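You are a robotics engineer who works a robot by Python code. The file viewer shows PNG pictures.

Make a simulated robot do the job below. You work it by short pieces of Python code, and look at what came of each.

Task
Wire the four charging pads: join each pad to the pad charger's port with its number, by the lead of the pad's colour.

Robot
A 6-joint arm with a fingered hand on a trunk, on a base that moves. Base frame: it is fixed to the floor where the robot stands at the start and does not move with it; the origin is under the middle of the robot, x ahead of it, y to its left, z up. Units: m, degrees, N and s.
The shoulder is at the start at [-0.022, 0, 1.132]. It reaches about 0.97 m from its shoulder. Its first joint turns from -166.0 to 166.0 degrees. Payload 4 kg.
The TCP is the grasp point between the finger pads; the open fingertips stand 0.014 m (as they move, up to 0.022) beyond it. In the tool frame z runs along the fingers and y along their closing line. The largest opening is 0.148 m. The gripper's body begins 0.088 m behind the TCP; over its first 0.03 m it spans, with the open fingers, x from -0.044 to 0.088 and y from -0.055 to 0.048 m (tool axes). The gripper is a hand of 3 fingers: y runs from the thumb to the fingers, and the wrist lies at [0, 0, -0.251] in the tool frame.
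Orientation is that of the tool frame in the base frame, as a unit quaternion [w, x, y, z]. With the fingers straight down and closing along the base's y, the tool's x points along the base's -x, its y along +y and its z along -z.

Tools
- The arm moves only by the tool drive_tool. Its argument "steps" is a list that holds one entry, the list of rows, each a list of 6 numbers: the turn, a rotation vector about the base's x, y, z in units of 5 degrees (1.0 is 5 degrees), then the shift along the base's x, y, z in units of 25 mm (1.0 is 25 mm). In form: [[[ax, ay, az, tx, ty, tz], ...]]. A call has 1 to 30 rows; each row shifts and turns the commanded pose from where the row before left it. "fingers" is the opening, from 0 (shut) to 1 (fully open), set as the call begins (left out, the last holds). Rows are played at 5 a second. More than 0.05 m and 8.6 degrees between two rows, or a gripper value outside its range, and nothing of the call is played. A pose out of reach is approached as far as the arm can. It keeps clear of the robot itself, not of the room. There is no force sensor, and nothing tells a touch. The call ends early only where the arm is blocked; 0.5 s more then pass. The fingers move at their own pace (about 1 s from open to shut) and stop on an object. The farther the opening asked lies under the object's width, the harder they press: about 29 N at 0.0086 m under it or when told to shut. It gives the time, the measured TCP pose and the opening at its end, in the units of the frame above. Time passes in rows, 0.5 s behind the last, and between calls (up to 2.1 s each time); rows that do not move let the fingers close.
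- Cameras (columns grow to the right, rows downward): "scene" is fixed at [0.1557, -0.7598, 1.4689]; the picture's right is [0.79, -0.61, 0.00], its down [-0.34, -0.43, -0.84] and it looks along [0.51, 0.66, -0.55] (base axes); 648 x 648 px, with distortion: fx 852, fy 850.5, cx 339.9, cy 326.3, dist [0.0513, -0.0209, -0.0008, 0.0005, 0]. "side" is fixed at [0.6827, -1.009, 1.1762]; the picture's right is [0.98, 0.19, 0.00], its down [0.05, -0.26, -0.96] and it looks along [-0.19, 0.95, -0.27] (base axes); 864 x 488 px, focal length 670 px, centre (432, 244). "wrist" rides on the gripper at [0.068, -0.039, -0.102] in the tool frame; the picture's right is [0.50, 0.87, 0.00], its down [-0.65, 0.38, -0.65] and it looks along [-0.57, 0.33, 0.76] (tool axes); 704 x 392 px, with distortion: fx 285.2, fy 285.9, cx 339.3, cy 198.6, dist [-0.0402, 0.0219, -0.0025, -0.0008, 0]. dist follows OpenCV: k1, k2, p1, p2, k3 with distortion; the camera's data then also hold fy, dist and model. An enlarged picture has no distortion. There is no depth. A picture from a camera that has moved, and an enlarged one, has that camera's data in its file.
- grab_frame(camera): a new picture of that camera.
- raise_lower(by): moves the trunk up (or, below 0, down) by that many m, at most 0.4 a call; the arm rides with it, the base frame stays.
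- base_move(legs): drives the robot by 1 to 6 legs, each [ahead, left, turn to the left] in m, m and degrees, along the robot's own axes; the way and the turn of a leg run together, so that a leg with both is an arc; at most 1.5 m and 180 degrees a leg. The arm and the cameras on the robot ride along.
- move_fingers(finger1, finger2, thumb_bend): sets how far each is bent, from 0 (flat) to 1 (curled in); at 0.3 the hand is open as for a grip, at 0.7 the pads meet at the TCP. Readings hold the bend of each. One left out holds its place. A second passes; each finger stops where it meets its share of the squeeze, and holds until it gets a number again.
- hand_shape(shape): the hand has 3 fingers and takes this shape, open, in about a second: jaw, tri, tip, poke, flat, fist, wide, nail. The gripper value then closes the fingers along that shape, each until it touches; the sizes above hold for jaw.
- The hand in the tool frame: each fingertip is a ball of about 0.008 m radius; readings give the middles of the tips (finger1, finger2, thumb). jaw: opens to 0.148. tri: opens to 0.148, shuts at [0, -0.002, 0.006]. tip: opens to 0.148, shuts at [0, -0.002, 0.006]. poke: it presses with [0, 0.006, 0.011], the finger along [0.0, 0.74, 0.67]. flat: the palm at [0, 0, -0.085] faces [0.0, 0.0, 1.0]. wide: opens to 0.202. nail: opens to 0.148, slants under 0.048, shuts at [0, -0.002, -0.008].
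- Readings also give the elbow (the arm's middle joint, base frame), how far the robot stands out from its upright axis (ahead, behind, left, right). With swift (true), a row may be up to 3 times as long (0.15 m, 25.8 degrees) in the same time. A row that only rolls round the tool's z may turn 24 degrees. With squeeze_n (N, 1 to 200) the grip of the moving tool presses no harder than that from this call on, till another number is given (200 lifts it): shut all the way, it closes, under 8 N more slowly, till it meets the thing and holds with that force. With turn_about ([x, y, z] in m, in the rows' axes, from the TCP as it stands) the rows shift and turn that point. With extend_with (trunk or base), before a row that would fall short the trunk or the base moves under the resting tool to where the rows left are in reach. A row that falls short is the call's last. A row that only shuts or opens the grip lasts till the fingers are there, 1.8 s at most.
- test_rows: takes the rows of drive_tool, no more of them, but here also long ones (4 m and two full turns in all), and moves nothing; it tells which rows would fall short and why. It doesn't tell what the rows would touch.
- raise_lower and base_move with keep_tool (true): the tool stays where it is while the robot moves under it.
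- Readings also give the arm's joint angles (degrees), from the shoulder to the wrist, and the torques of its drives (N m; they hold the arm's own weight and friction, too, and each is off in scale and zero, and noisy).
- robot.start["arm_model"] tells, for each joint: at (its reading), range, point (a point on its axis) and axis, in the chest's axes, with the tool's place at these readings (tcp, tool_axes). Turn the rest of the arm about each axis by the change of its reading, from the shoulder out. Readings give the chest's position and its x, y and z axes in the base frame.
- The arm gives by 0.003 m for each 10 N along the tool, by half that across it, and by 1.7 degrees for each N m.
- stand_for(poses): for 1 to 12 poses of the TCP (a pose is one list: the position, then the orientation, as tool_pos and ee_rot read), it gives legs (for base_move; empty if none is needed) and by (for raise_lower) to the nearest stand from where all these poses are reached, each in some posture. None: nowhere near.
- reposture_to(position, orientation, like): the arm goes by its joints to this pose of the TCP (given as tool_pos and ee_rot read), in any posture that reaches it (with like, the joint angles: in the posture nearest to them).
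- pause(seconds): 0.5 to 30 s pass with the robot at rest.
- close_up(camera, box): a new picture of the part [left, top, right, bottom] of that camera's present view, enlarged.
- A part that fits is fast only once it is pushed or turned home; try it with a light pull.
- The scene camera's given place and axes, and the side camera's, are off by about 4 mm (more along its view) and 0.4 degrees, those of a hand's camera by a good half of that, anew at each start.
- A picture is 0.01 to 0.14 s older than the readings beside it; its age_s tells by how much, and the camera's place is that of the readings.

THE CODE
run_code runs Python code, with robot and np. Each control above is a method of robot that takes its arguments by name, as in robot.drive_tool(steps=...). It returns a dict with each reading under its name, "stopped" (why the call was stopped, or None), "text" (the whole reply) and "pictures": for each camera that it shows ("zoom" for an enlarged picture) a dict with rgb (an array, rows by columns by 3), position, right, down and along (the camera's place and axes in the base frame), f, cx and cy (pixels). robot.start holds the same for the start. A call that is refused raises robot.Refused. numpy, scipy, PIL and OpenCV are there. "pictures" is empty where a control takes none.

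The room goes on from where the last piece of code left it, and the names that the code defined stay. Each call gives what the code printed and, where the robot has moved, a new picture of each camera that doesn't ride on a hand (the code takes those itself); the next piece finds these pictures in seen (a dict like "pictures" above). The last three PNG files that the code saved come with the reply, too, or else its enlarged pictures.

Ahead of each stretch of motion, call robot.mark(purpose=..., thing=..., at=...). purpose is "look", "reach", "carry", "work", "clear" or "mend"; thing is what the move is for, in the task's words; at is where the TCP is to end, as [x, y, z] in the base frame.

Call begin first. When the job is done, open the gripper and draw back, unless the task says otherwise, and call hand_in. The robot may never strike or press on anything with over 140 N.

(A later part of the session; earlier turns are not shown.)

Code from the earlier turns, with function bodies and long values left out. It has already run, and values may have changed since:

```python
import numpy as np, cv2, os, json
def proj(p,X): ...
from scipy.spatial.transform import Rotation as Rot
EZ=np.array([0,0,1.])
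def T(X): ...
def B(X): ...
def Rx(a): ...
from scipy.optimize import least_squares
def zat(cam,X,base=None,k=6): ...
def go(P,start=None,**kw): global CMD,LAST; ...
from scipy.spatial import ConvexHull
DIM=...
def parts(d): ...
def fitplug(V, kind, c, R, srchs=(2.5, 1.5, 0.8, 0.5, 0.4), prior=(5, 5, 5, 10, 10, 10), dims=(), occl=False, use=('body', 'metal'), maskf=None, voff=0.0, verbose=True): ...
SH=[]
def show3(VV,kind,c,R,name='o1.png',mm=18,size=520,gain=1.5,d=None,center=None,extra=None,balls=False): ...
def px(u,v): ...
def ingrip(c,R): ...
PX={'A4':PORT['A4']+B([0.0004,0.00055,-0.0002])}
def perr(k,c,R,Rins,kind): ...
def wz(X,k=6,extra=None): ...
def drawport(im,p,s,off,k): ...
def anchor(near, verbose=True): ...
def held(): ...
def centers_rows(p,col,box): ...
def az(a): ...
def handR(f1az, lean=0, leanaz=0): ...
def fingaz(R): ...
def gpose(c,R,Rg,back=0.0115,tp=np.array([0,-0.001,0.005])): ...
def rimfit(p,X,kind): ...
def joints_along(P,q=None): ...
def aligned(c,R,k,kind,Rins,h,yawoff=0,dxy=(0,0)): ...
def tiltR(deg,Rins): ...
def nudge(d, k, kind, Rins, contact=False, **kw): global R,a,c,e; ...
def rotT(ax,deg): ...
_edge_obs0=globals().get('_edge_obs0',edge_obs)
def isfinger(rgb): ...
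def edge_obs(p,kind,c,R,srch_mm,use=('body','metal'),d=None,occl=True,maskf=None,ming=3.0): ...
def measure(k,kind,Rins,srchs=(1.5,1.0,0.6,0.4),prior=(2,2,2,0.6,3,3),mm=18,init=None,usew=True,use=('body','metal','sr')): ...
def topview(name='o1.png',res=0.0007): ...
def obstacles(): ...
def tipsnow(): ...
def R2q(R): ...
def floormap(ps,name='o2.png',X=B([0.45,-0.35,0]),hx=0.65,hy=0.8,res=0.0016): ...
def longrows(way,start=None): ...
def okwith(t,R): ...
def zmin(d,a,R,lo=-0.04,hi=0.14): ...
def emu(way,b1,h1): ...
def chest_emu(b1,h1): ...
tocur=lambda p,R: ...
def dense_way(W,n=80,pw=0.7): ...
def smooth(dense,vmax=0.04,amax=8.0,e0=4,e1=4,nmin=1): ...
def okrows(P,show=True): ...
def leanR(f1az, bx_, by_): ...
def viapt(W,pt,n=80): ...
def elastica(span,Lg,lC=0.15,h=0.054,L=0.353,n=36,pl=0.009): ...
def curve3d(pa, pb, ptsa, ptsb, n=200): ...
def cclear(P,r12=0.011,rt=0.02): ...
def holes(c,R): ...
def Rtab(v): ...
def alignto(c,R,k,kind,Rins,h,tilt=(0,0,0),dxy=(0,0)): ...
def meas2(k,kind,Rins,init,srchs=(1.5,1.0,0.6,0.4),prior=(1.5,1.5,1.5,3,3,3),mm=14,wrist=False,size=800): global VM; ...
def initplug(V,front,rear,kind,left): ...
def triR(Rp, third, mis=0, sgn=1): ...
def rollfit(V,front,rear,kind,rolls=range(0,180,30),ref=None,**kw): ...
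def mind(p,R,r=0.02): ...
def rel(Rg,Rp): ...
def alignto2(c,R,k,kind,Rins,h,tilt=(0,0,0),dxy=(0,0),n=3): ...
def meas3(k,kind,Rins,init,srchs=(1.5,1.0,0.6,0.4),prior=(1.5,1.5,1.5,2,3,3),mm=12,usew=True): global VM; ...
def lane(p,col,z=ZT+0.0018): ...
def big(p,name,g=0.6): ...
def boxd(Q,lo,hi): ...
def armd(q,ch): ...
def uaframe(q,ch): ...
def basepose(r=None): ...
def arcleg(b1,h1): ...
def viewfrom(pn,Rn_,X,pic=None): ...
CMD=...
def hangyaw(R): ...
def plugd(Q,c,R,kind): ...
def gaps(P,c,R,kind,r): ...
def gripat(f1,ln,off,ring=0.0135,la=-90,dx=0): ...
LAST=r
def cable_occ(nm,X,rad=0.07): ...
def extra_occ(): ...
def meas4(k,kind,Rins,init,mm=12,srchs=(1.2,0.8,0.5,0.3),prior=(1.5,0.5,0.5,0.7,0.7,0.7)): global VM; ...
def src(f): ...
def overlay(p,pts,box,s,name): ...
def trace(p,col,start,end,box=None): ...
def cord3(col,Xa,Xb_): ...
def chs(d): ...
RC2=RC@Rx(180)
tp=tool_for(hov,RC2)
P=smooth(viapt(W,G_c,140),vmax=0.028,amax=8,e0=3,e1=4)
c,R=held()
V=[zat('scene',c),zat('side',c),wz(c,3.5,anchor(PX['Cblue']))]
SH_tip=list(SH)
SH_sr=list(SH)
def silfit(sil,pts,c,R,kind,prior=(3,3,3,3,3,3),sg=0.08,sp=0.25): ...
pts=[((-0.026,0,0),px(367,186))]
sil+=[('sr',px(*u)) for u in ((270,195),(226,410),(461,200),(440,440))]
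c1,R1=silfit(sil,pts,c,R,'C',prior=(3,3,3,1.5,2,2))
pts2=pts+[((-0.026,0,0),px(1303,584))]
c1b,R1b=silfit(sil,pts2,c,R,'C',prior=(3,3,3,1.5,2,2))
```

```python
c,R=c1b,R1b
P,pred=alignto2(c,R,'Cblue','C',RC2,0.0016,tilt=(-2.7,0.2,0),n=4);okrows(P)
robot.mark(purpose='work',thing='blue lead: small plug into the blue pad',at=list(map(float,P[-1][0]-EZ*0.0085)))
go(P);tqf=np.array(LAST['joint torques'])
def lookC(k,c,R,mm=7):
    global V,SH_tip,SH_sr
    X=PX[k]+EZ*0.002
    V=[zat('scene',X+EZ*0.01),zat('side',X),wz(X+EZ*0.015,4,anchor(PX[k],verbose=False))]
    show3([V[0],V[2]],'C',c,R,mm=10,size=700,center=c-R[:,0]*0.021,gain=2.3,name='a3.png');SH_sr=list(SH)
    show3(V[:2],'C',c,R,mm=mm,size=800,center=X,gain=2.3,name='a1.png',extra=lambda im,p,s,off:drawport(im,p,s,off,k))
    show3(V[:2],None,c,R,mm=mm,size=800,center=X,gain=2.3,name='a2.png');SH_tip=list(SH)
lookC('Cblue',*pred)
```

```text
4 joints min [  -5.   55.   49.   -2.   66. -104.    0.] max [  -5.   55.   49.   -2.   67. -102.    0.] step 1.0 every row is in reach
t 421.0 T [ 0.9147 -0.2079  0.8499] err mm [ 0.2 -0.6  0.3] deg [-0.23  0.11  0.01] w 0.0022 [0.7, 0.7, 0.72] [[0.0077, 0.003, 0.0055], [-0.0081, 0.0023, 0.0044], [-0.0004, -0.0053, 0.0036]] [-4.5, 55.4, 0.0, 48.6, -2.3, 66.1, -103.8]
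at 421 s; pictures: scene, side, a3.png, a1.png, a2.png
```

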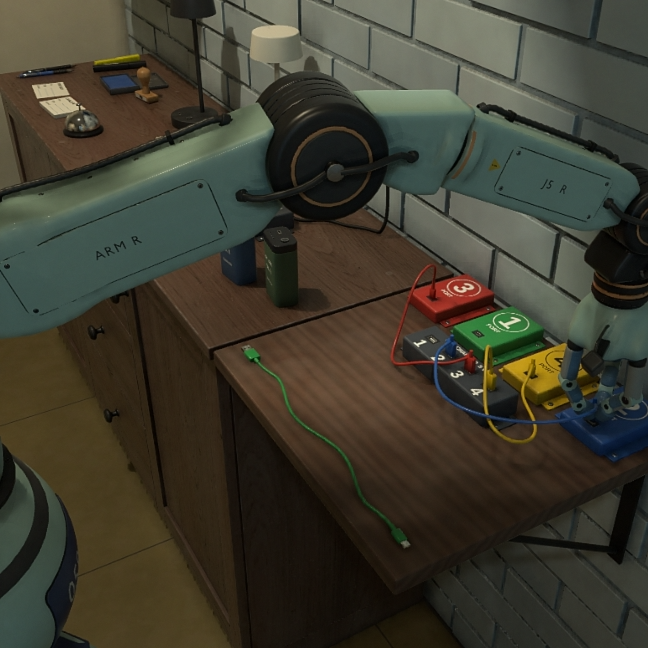

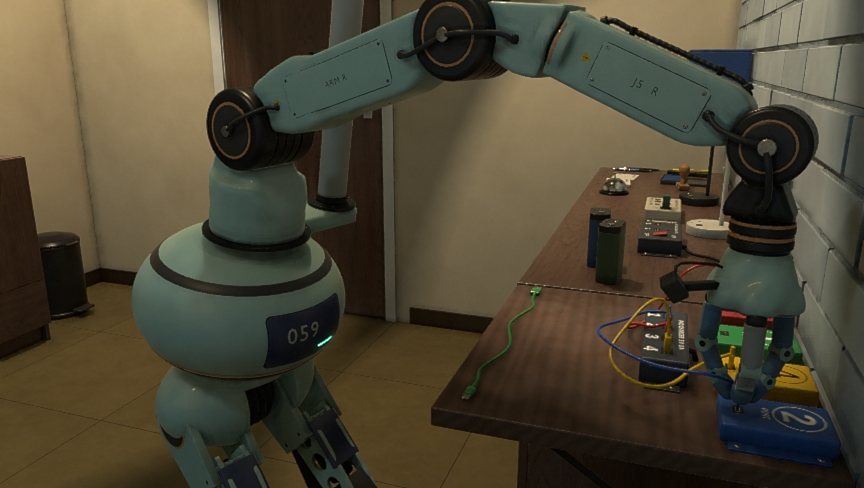

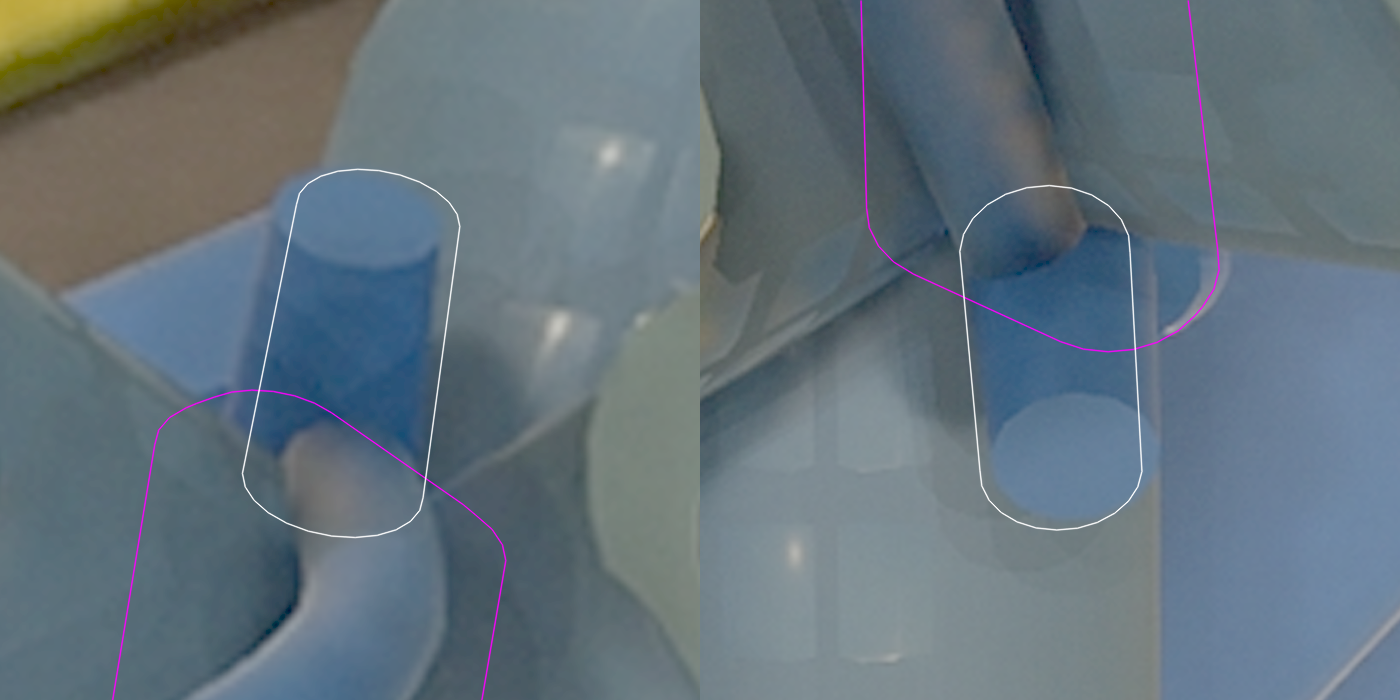

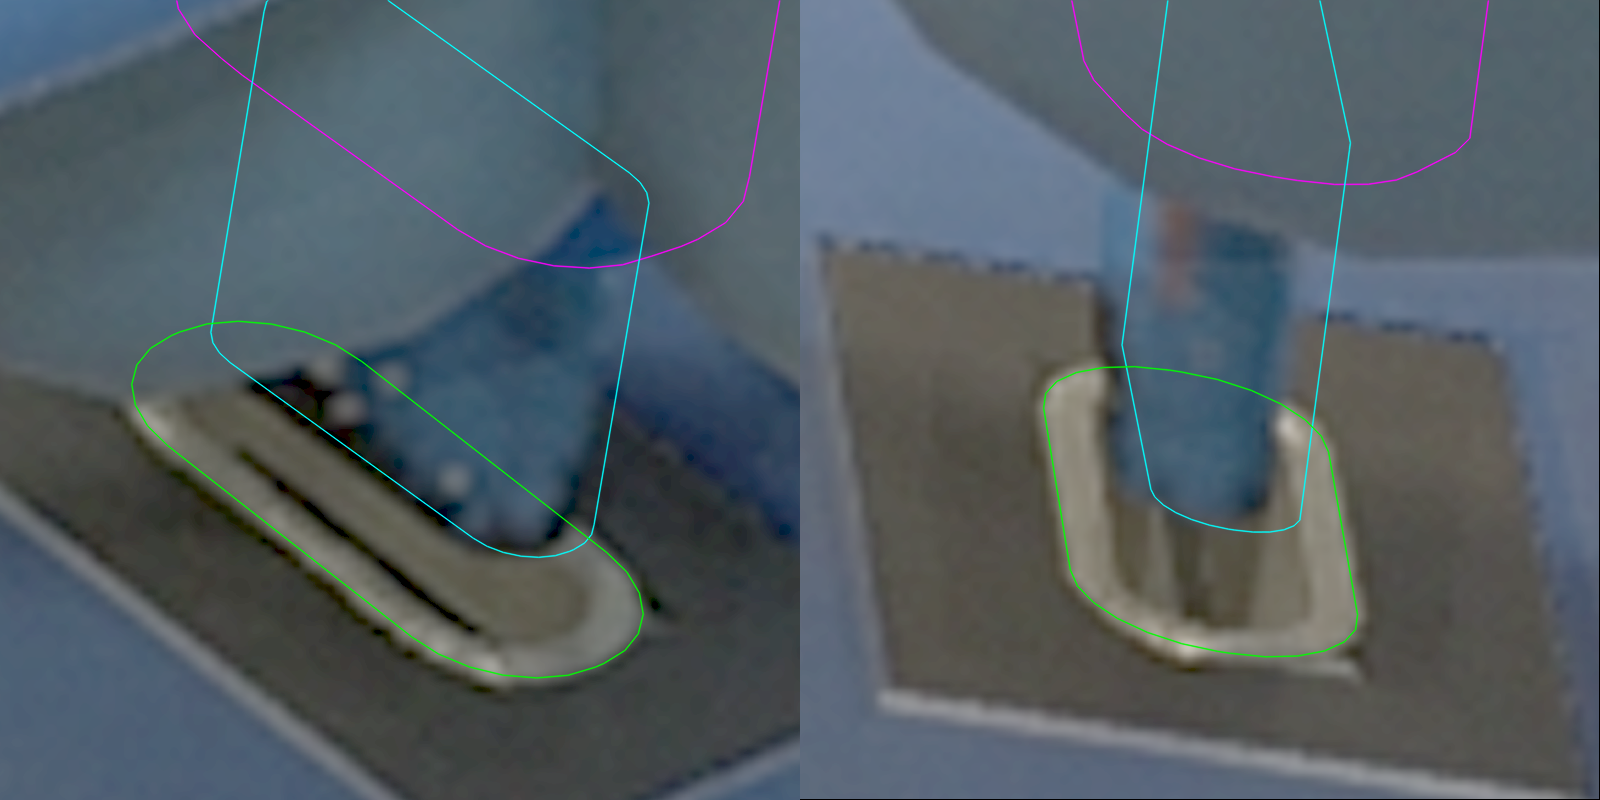

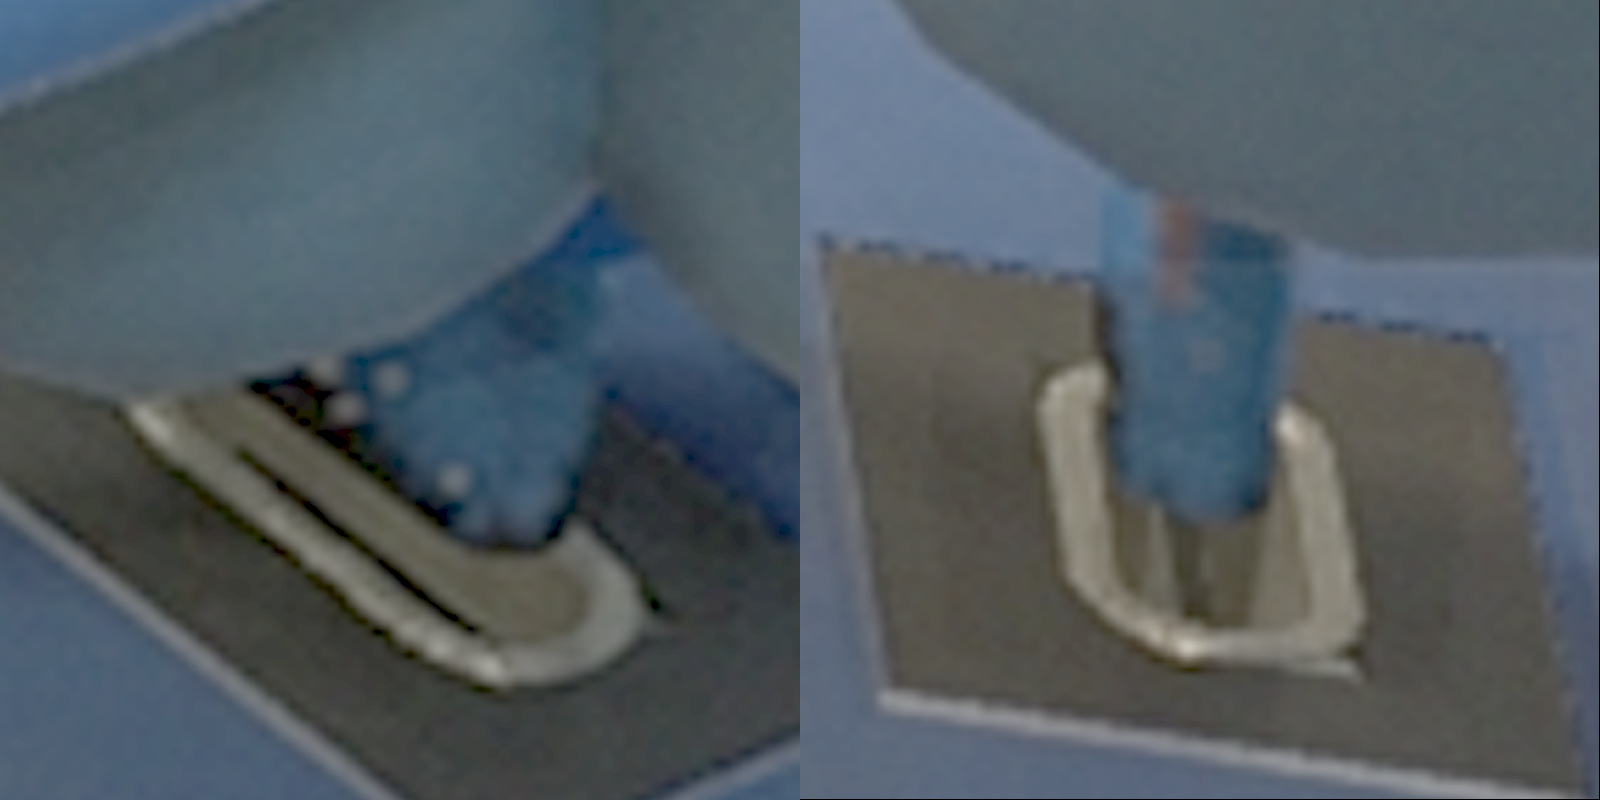

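```python
SH[:]=SH_tip
sil=[('metal',px(*u)) for u in ((603,350),(588,440),(572,510),(548,545),(510,553),(470,546),(420,516),(340,455),(260,396),(1101,210),(1093,300),(1105,400),(1118,485),(1150,510),(1215,523),(1258,512),(1275,440),(1298,260))]
SH[:]=SH_sr
pts=[((-0.026,0,0),px(356,218)),((-0.026,0,0),px(1076,457))]
c,R=silfit(sil,pts,*pred,'C',prior=(3,3,3,0.7,0.7,0.7));ingrip(c,R);e,a=perr('Cblue',c,R,RC2,'C')
show3(V[:2],'C',c,R,mm=7,size=800,center=PX['Cblue']+EZ*0.002,gain=2.3,name='a1.png',extra=lambda im,p,s,off:drawport(im,p,s,off,'Cblue'))
```

```text
silfit [ 0.9145 -0.2026  0.8308] res [ 0.5  0.5 -0.4 -1.3 -1.1 -0.7 -0.2 -0.7 -0.9  0.8  0.1 -0.3  1.1  1.9  1.5  0.1 -0.1 -0.1  0.5  0.1 -0.2 -0. ] sd [0.05 0.07 0.05 0.46 0.35 0.34]
balls in plug frame (fwd,left,up) mm [[-13.4, 3.2, 7.6], [-14.5, 3.6, -8.3], [-15.1, 11.3, -0.7]] tool z in plug [ 1.    -0.02   0.003] tool x [-0.003  0.019  1.   ]
tip minus port mm [-0.53  0.04  1.77] turn off deg [-2.5 -0.2  0.1]
at 421 s; pictures: a1.png
```

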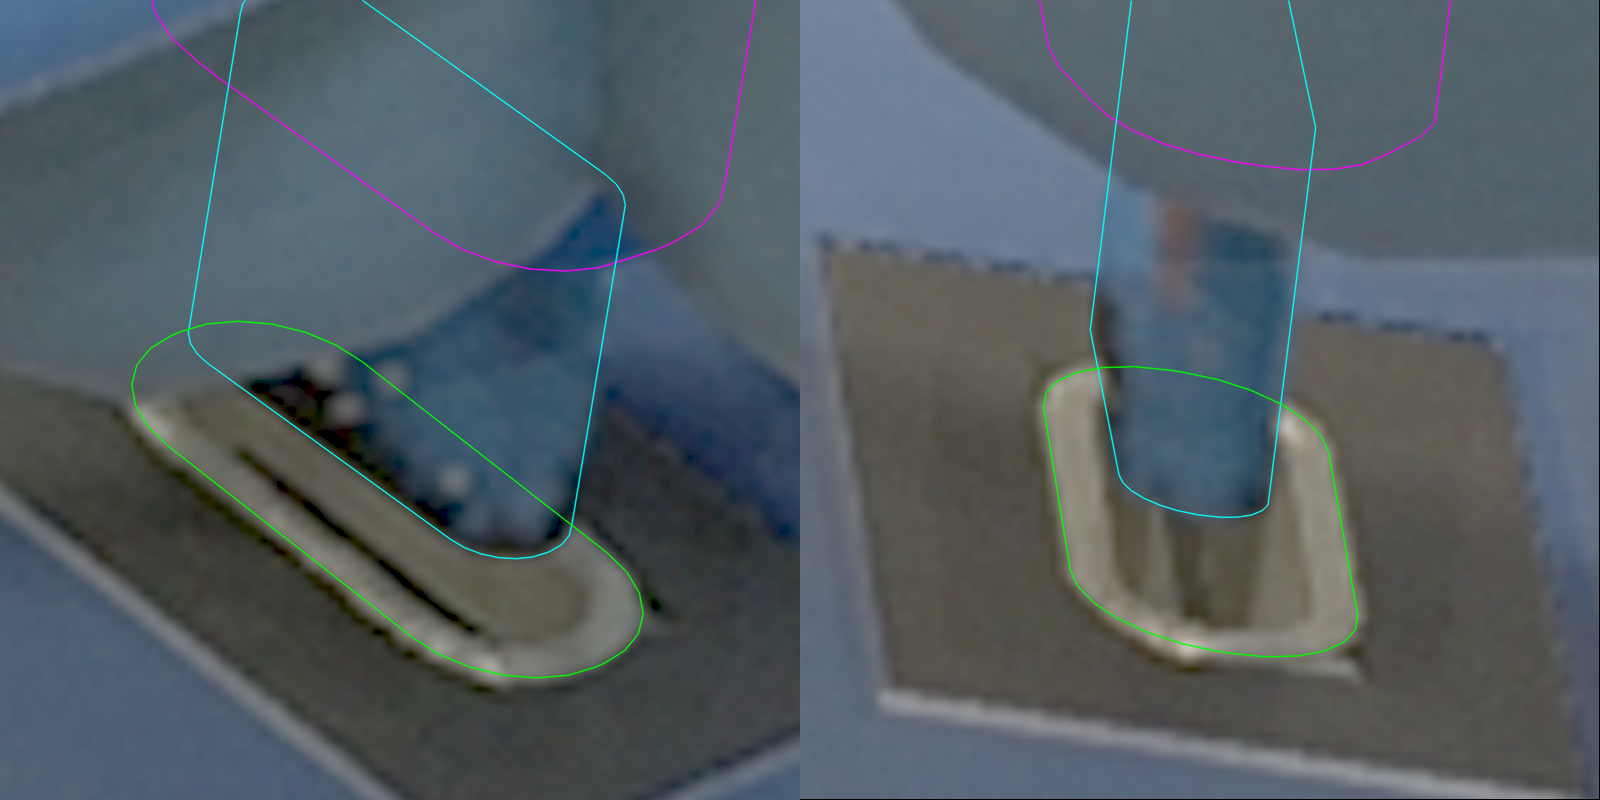

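```python
p,Rt=CMD
r=go([(p+B(np.array(d)/1000),Rt) for d in ((0.56,-0.1,0),(0.56,-0.12,-1.4),(0.56,-0.15,-3.2))]);print(np.array(r['joint torques'])-tqf)
pred=(c+B([0.00053,-0.0001,-0.003]),R)
lookC('Cblue',*pred)
```

```text
t 421.8 T [ 0.915  -0.2076  0.8466] err mm [-0.1 -0.1  0.2] deg [-0.23  0.11  0.01] w 0.0022 [0.7, 0.7, 0.72] [[0.0077, 0.003, 0.0055], [-0.0081, 0.0023, 0.0044], [-0.0004, -0.0053, 0.0036]] [-4.5, 55.8, 0.0, 48.2, -2.3, 66.1, -103.8]
[-0.3   1.84 -0.29  0.6   0.09 -0.09  0.05]
at 422 s; pictures: scene, side, a3.png, a1.png, a2.png
```

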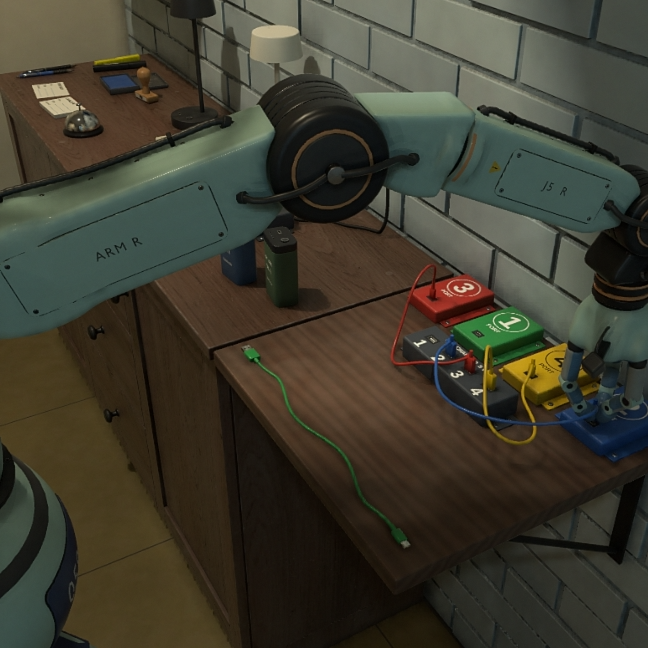

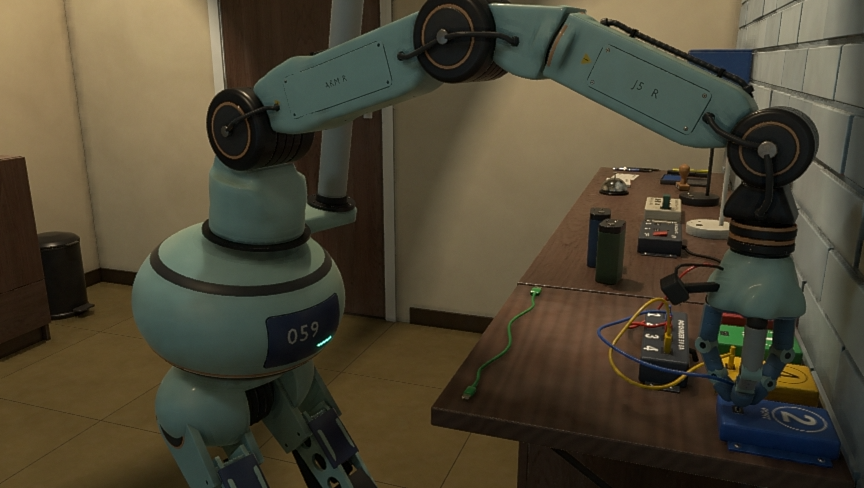

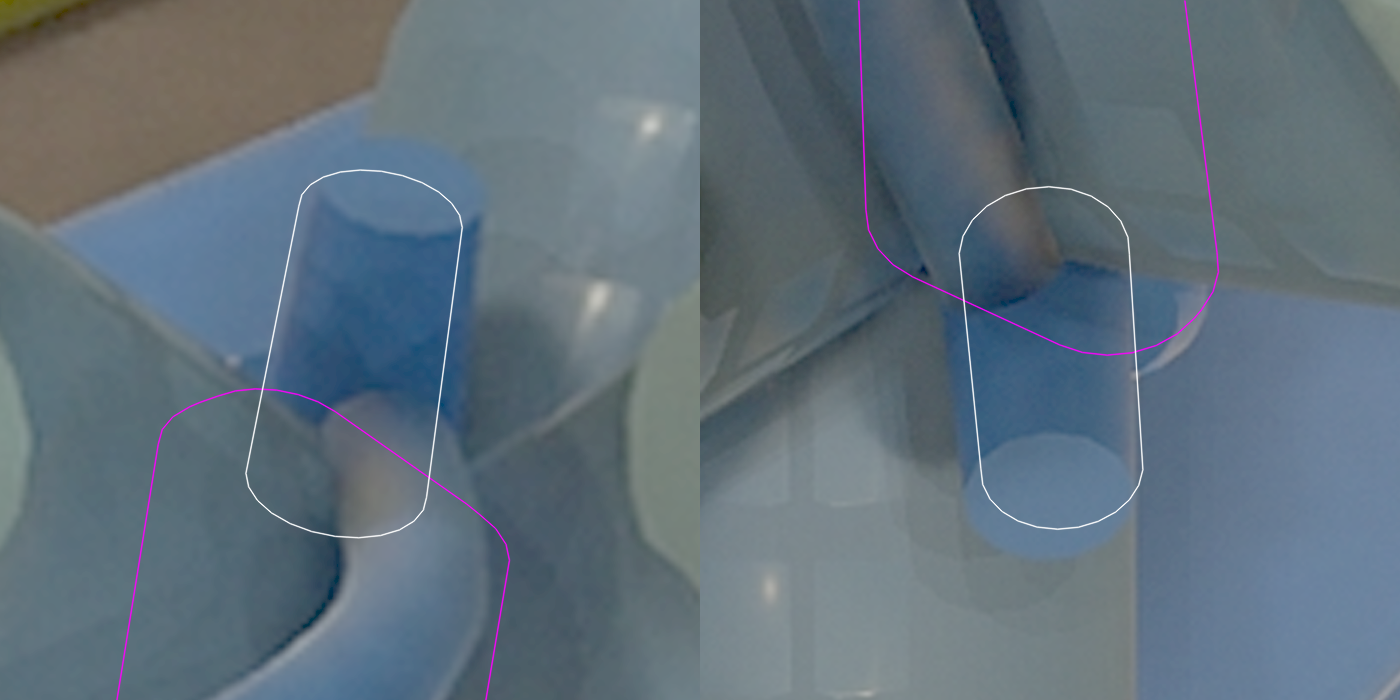

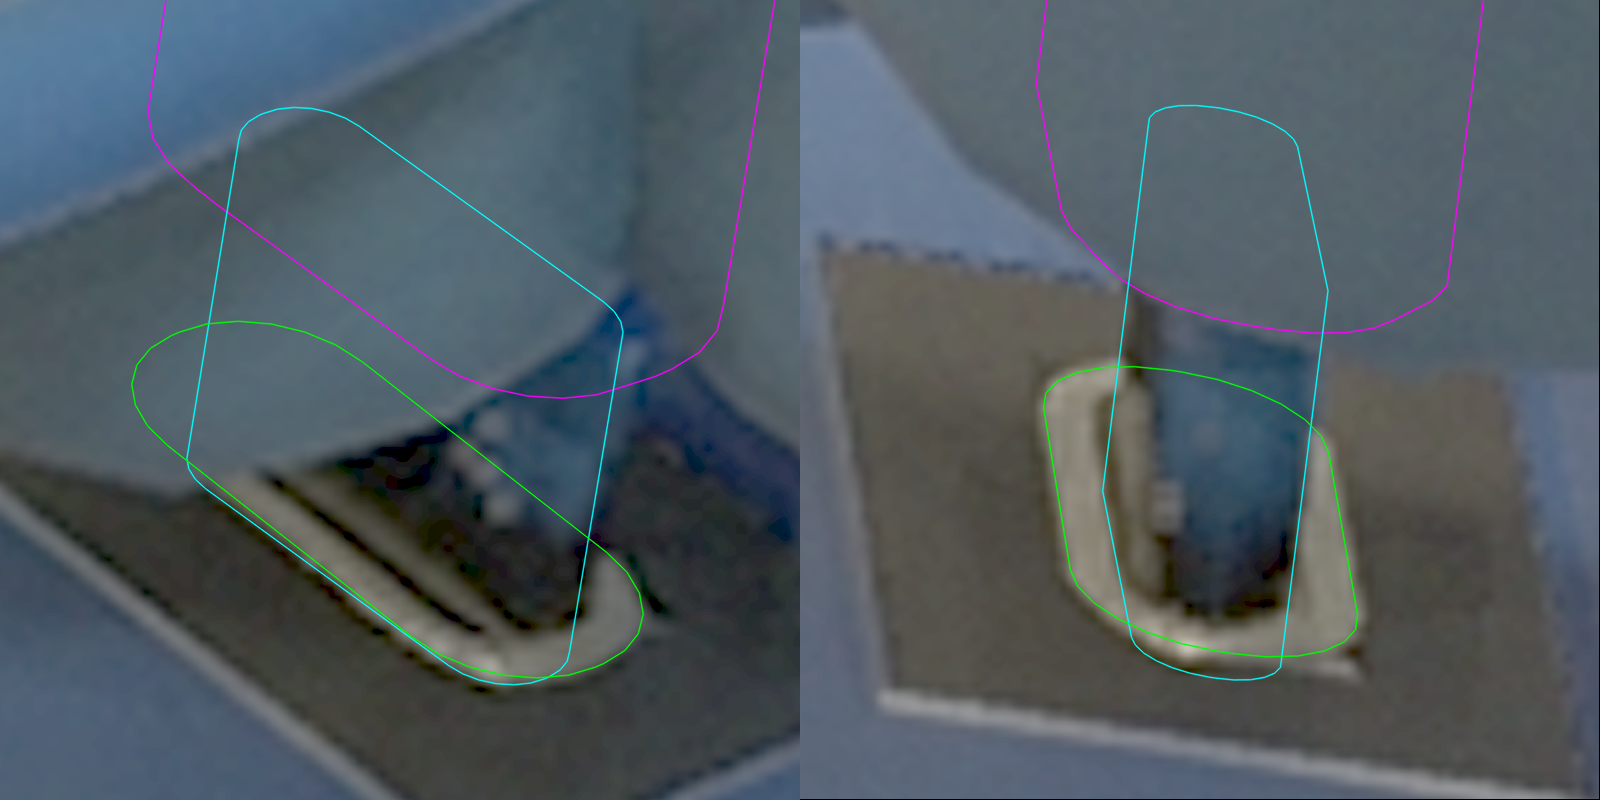

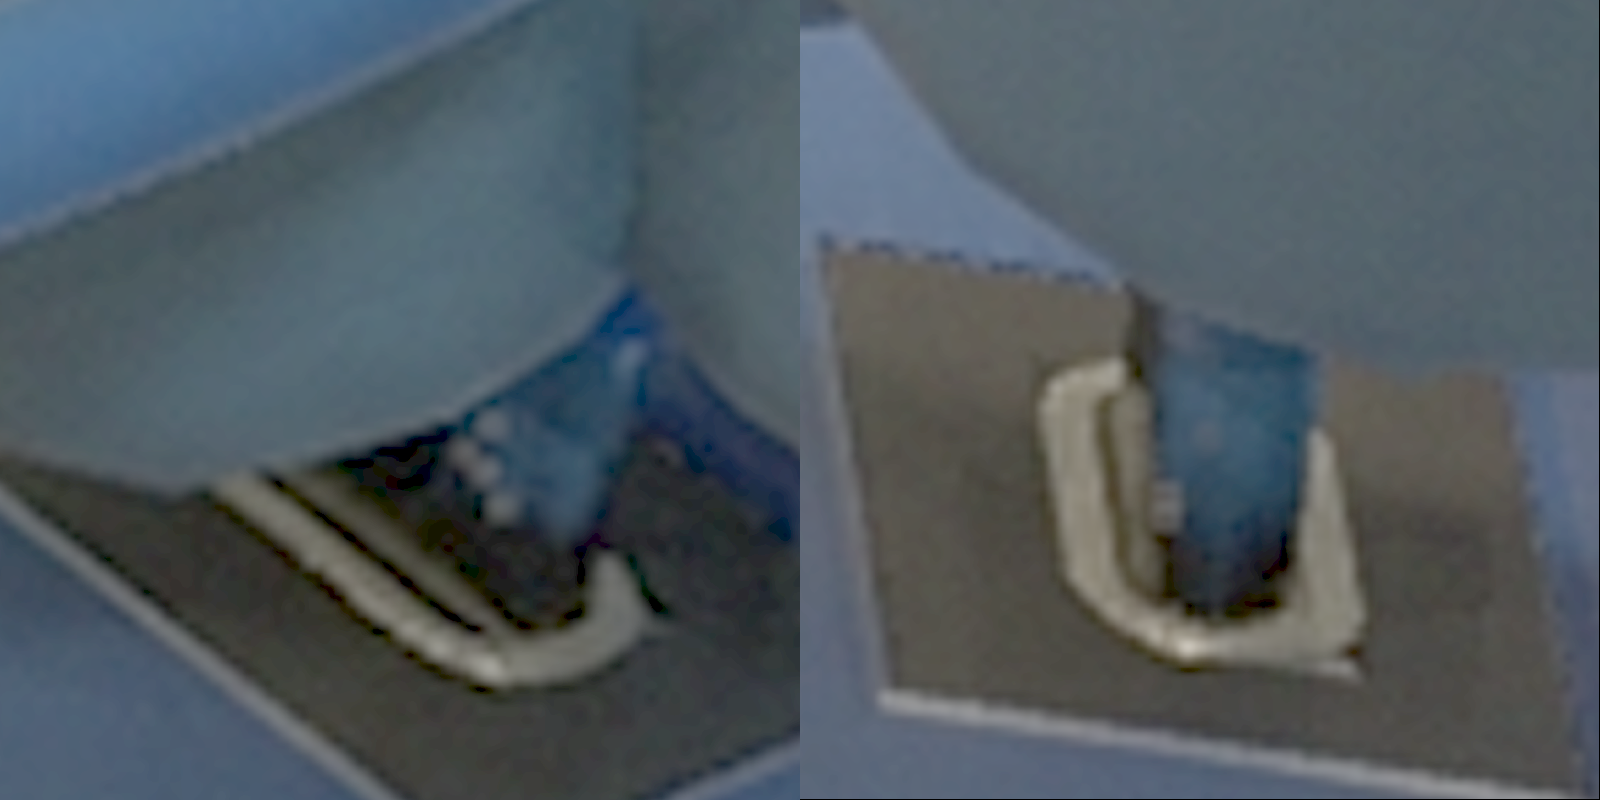

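```python
SH[:]=SH_tip
sil=[('metal',px(*u)) for u in ((608,500),(586,590),(565,622),(530,628),(480,592),(400,532),(335,480),(1126,300),(1120,380),(1158,598),(1215,618),(1280,607),(1298,540),(1312,420),(1326,365))]
SH[:]=SH_sr
pts=[((-0.026,0,0),px(402,186)),((-0.026,0,0),px(1050,495))]
c,R=silfit(sil,pts,*pred,'C',prior=(3,3,3,0.7,0.7,0.7));ingrip(c,R);e,a=perr('Cblue',c,R,RC2,'C')
show3(V[:2],'C',c,R,mm=7,size=800,center=PX['Cblue']+EZ*0.002,gain=2.3,name='a1.png',extra=lambda im,p,s,off:drawport(im,p,s,off,'Cblue'))
```

```text
silfit [ 0.9151 -0.2031  0.8294] res [-1.  -2.2  0.3  0.9 -2.8 -2.9 -3.5  1.2  0.5  3.1  3.1  0.5 -0.7 -0.8  0.8  0.2  0.2 -0.8 -0.3] sd [0.05 0.07 0.05 0.47 0.35 0.35]
balls in plug frame (fwd,left,up) mm [[-11.6, 2.1, 7.8], [-12.6, 2.5, -8.1], [-13.4, 10.3, -0.5]] tool z in plug [ 1.    -0.006  0.009] tool x [-0.009  0.022  1.   ]
tip minus port mm [ 0.05 -0.32  0.36] turn off deg [-1.7 -0.5 -0.1]
at 422 s; pictures: a1.png
```

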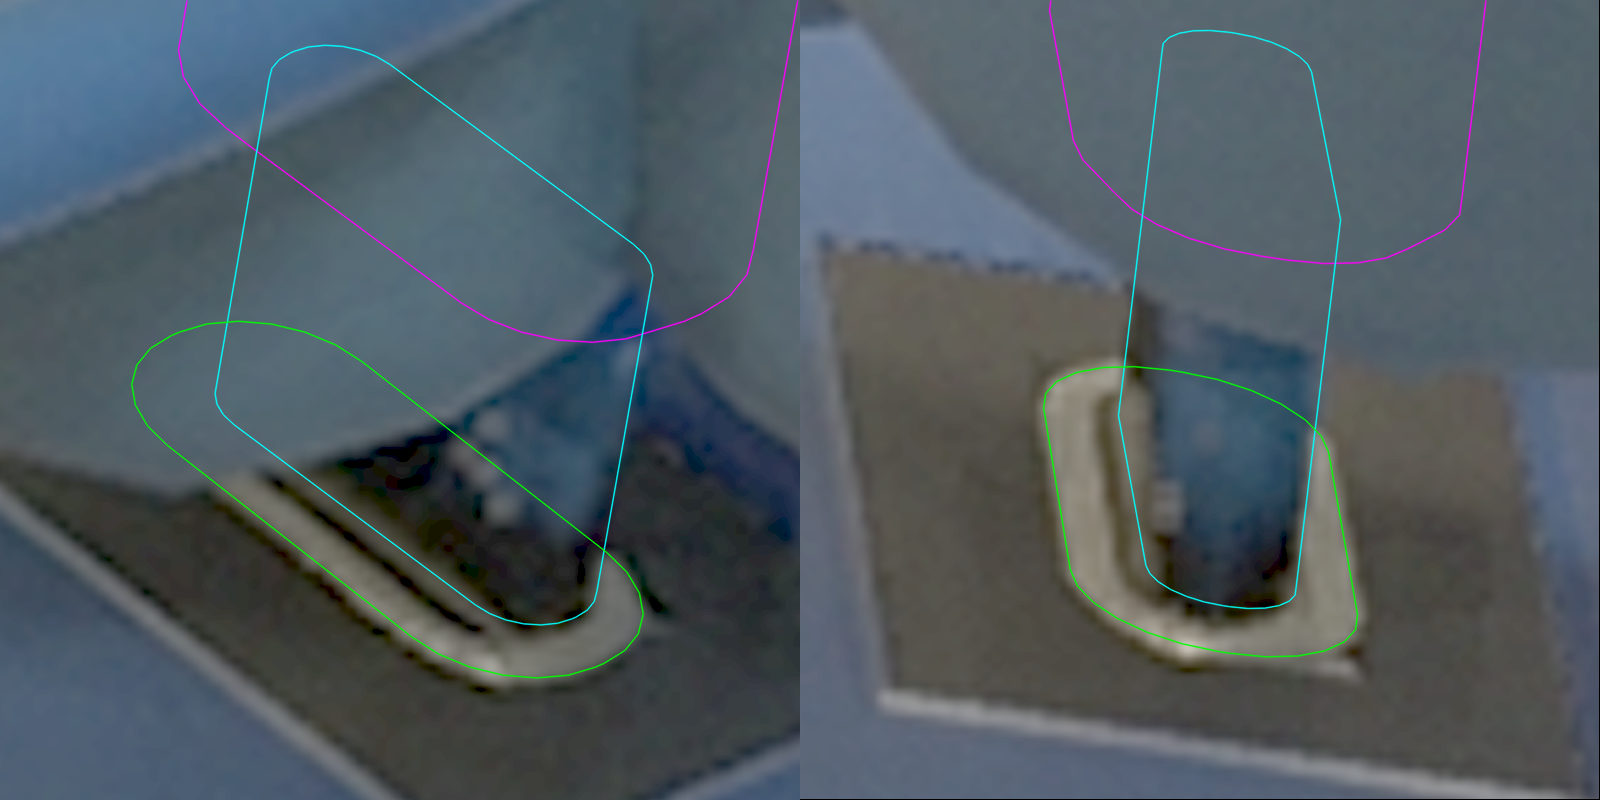

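```python
p,Rt=CMD
r=go([(p+B(np.array(d)/1000),Rt) for d in ((0,0.25,0.5),(0,0.55,0.5),(0,0.8,0.2),(0,0.8,-1.0))]);print(np.array(r['joint torques'])-tqf)
pred=(PX['Cblue']+B([0,0.0003,0.0055]),Rtab((-2.3,0,0))@RC2)
lookC('Cblue',*pred)
```

```text
t 422.9 T [ 0.9149 -0.2073  0.8455] err mm [-0.1 -0.6  0.1] deg [-0.23  0.11  0.01] w 0.0022 [0.7, 0.7, 0.72] [[0.0077, 0.003, 0.0055], [-0.0081, 0.0023, 0.0044], [-0.0004, -0.0053, 0.0036]] [-4.5, 55.9, 0.0, 48.3, -2.2, 66.0, -103.8]
[ 0.16  1.78 -0.05  0.84  0.14  0.07  0.  ]
at 423 s; pictures: scene, side, a3.png, a1.png, a2.png
```

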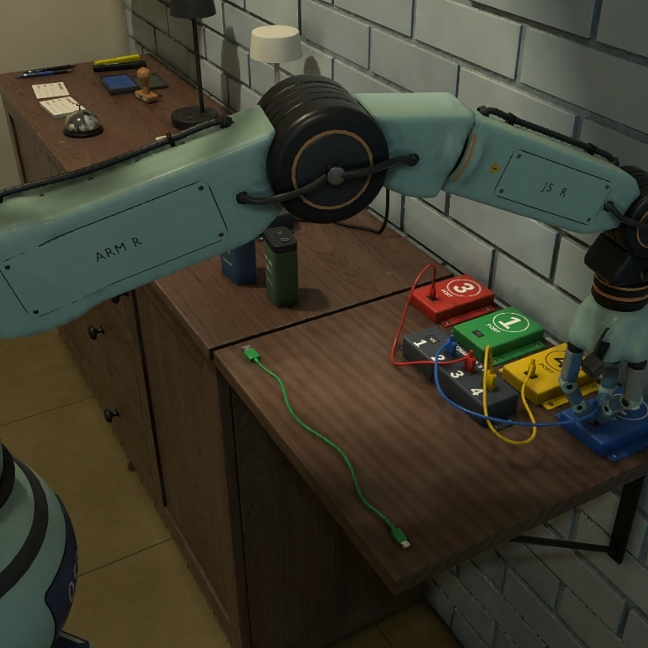

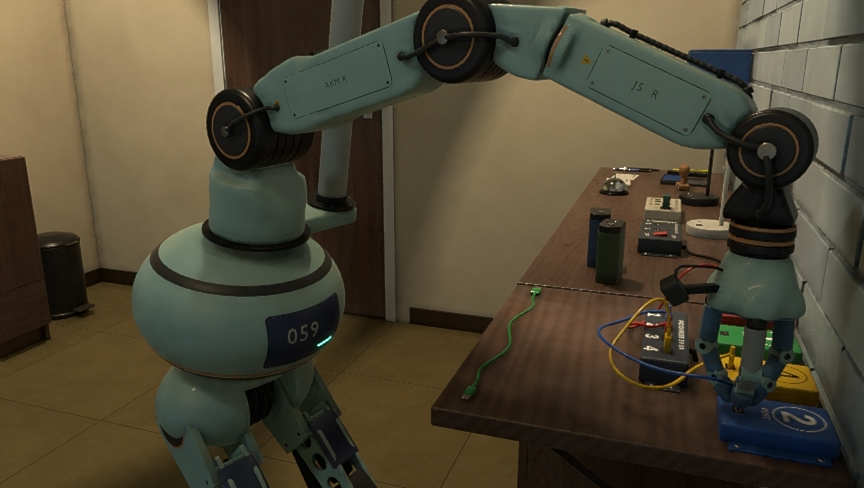

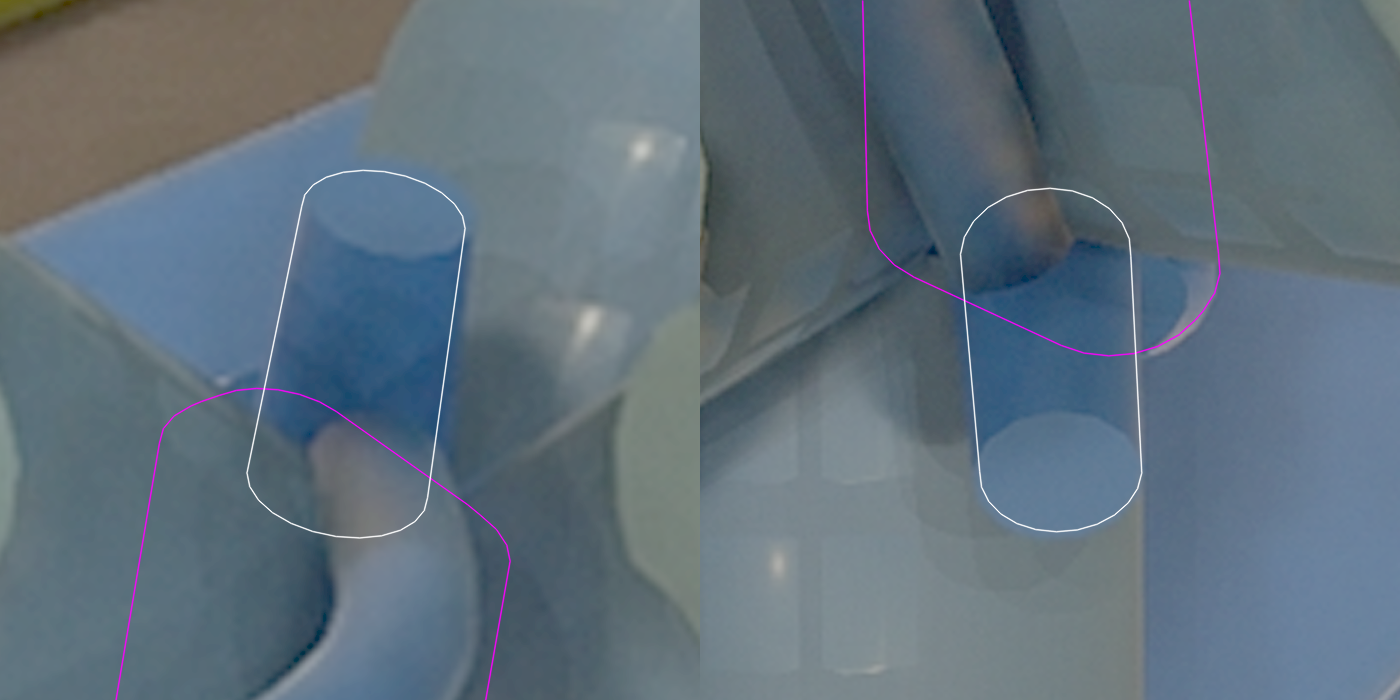

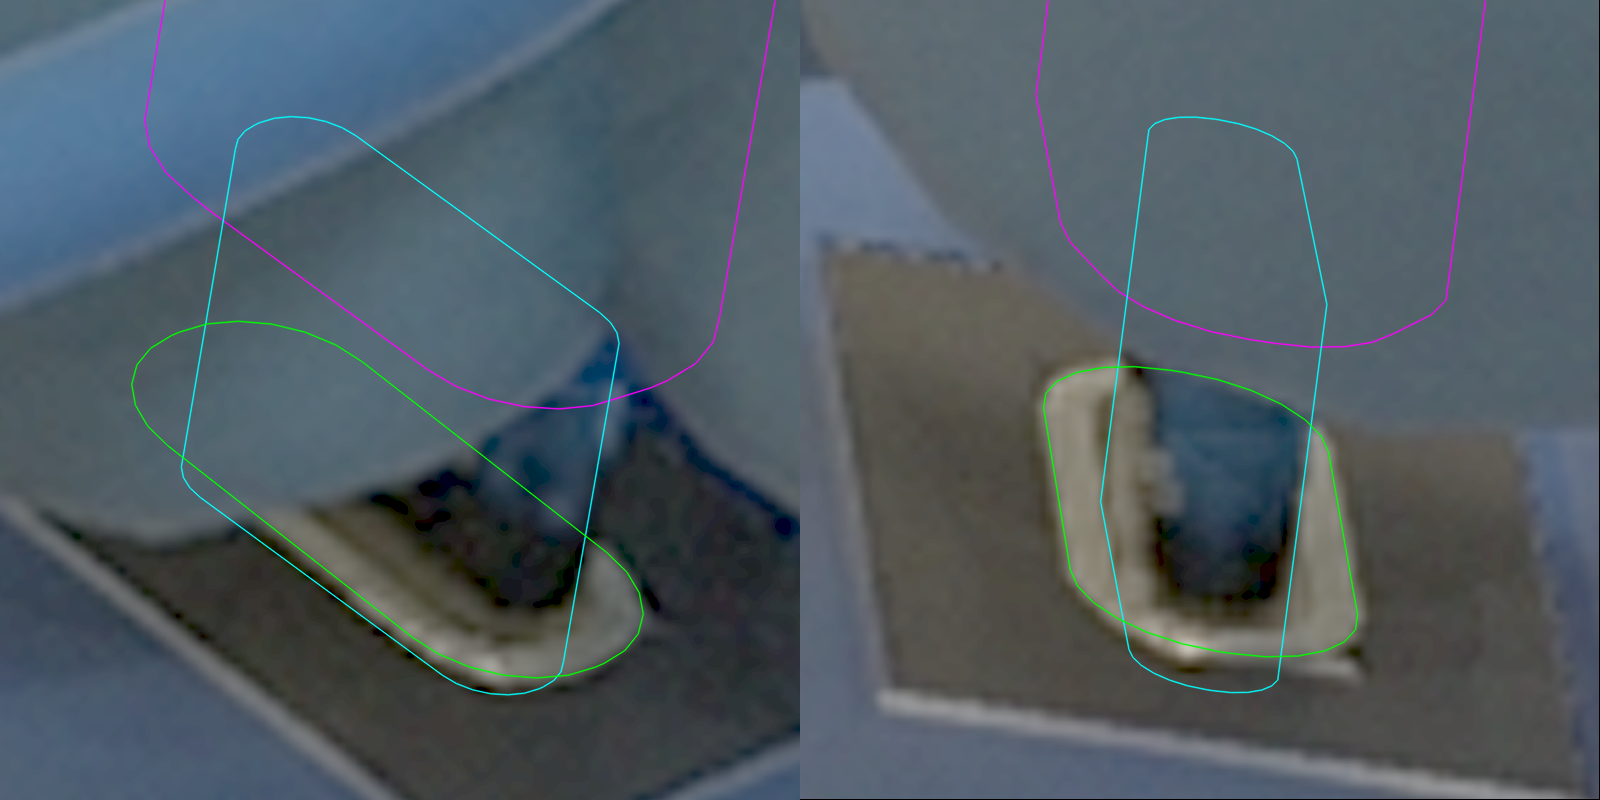

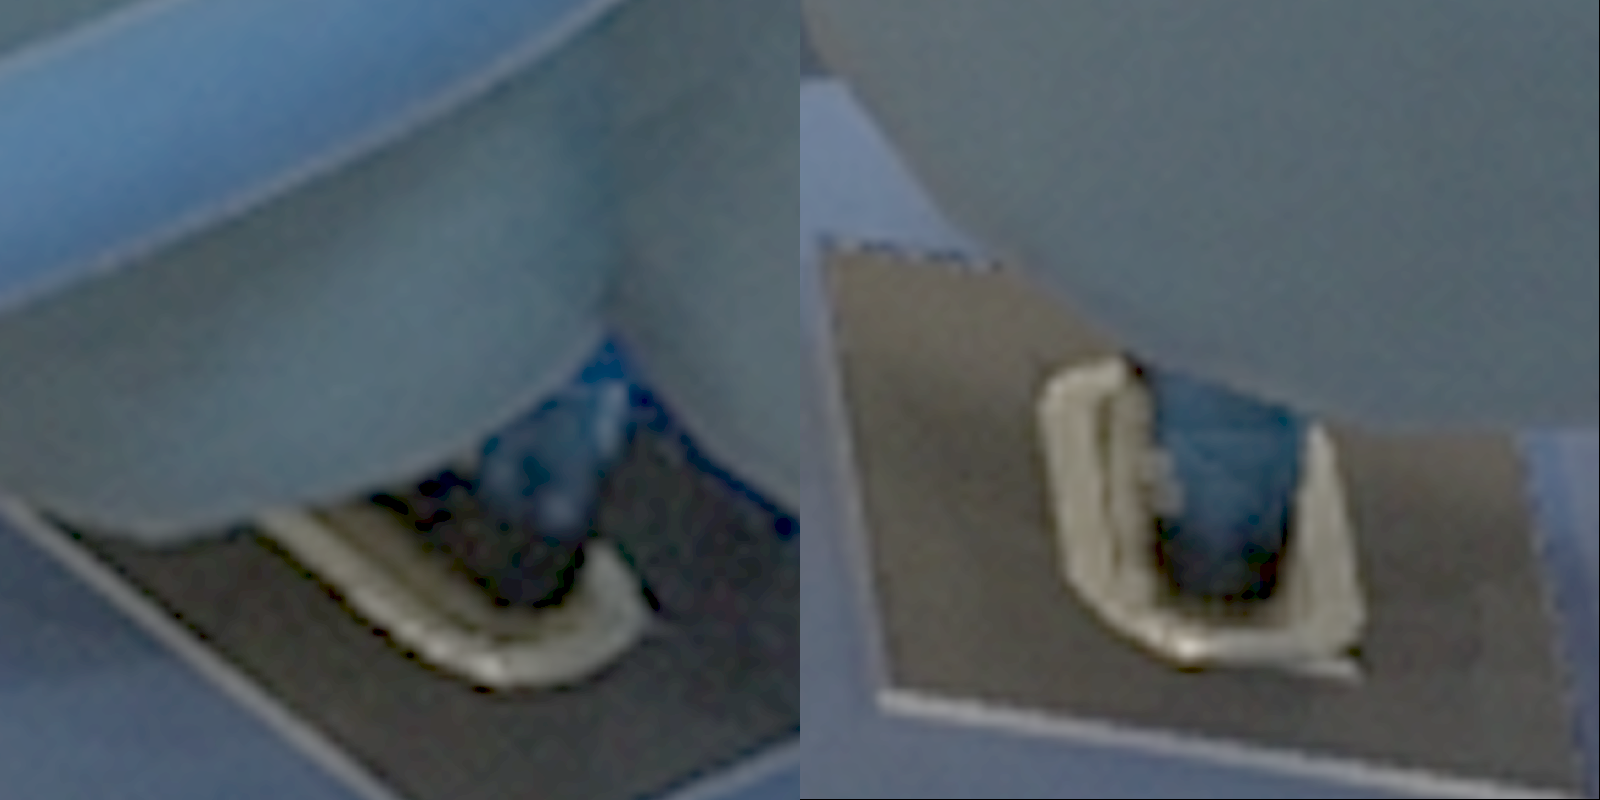

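```python
p,Rt=CMD
r=go([(p+B(np.array(d)/1000),Rt) for d in ((-0.05,-0.4,-1.3),(-0.1,-0.8,-2.9),(-0.15,-1.1,-4.6))]);print(np.array(r['joint torques'])-tqf)
pred=(PX['Cblue']+B([0,0.0001,0.0036]),Rtab((-1,0,0))@RC2)
lookC('Cblue',*pred)
```

```text
t 423.9 T [ 0.9154 -0.2078  0.8455] err mm [ 0.5 -0.1  4.7] deg [-0.22 -0.    0.01] w 0.0022 [0.7, 0.7, 0.72] [[0.0077, 0.003, 0.0055], [-0.0081, 0.0023, 0.0044], [-0.0004, -0.0053, 0.0036]] [-4.5, 56.0, 0.0, 48.3, -2.2, 65.8, -103.9]
[ 0.02  5.98 -0.04  1.83  0.18  0.12  0.04]
at 424 s; pictures: scene, side, a3.png, a1.png, a2.png
```

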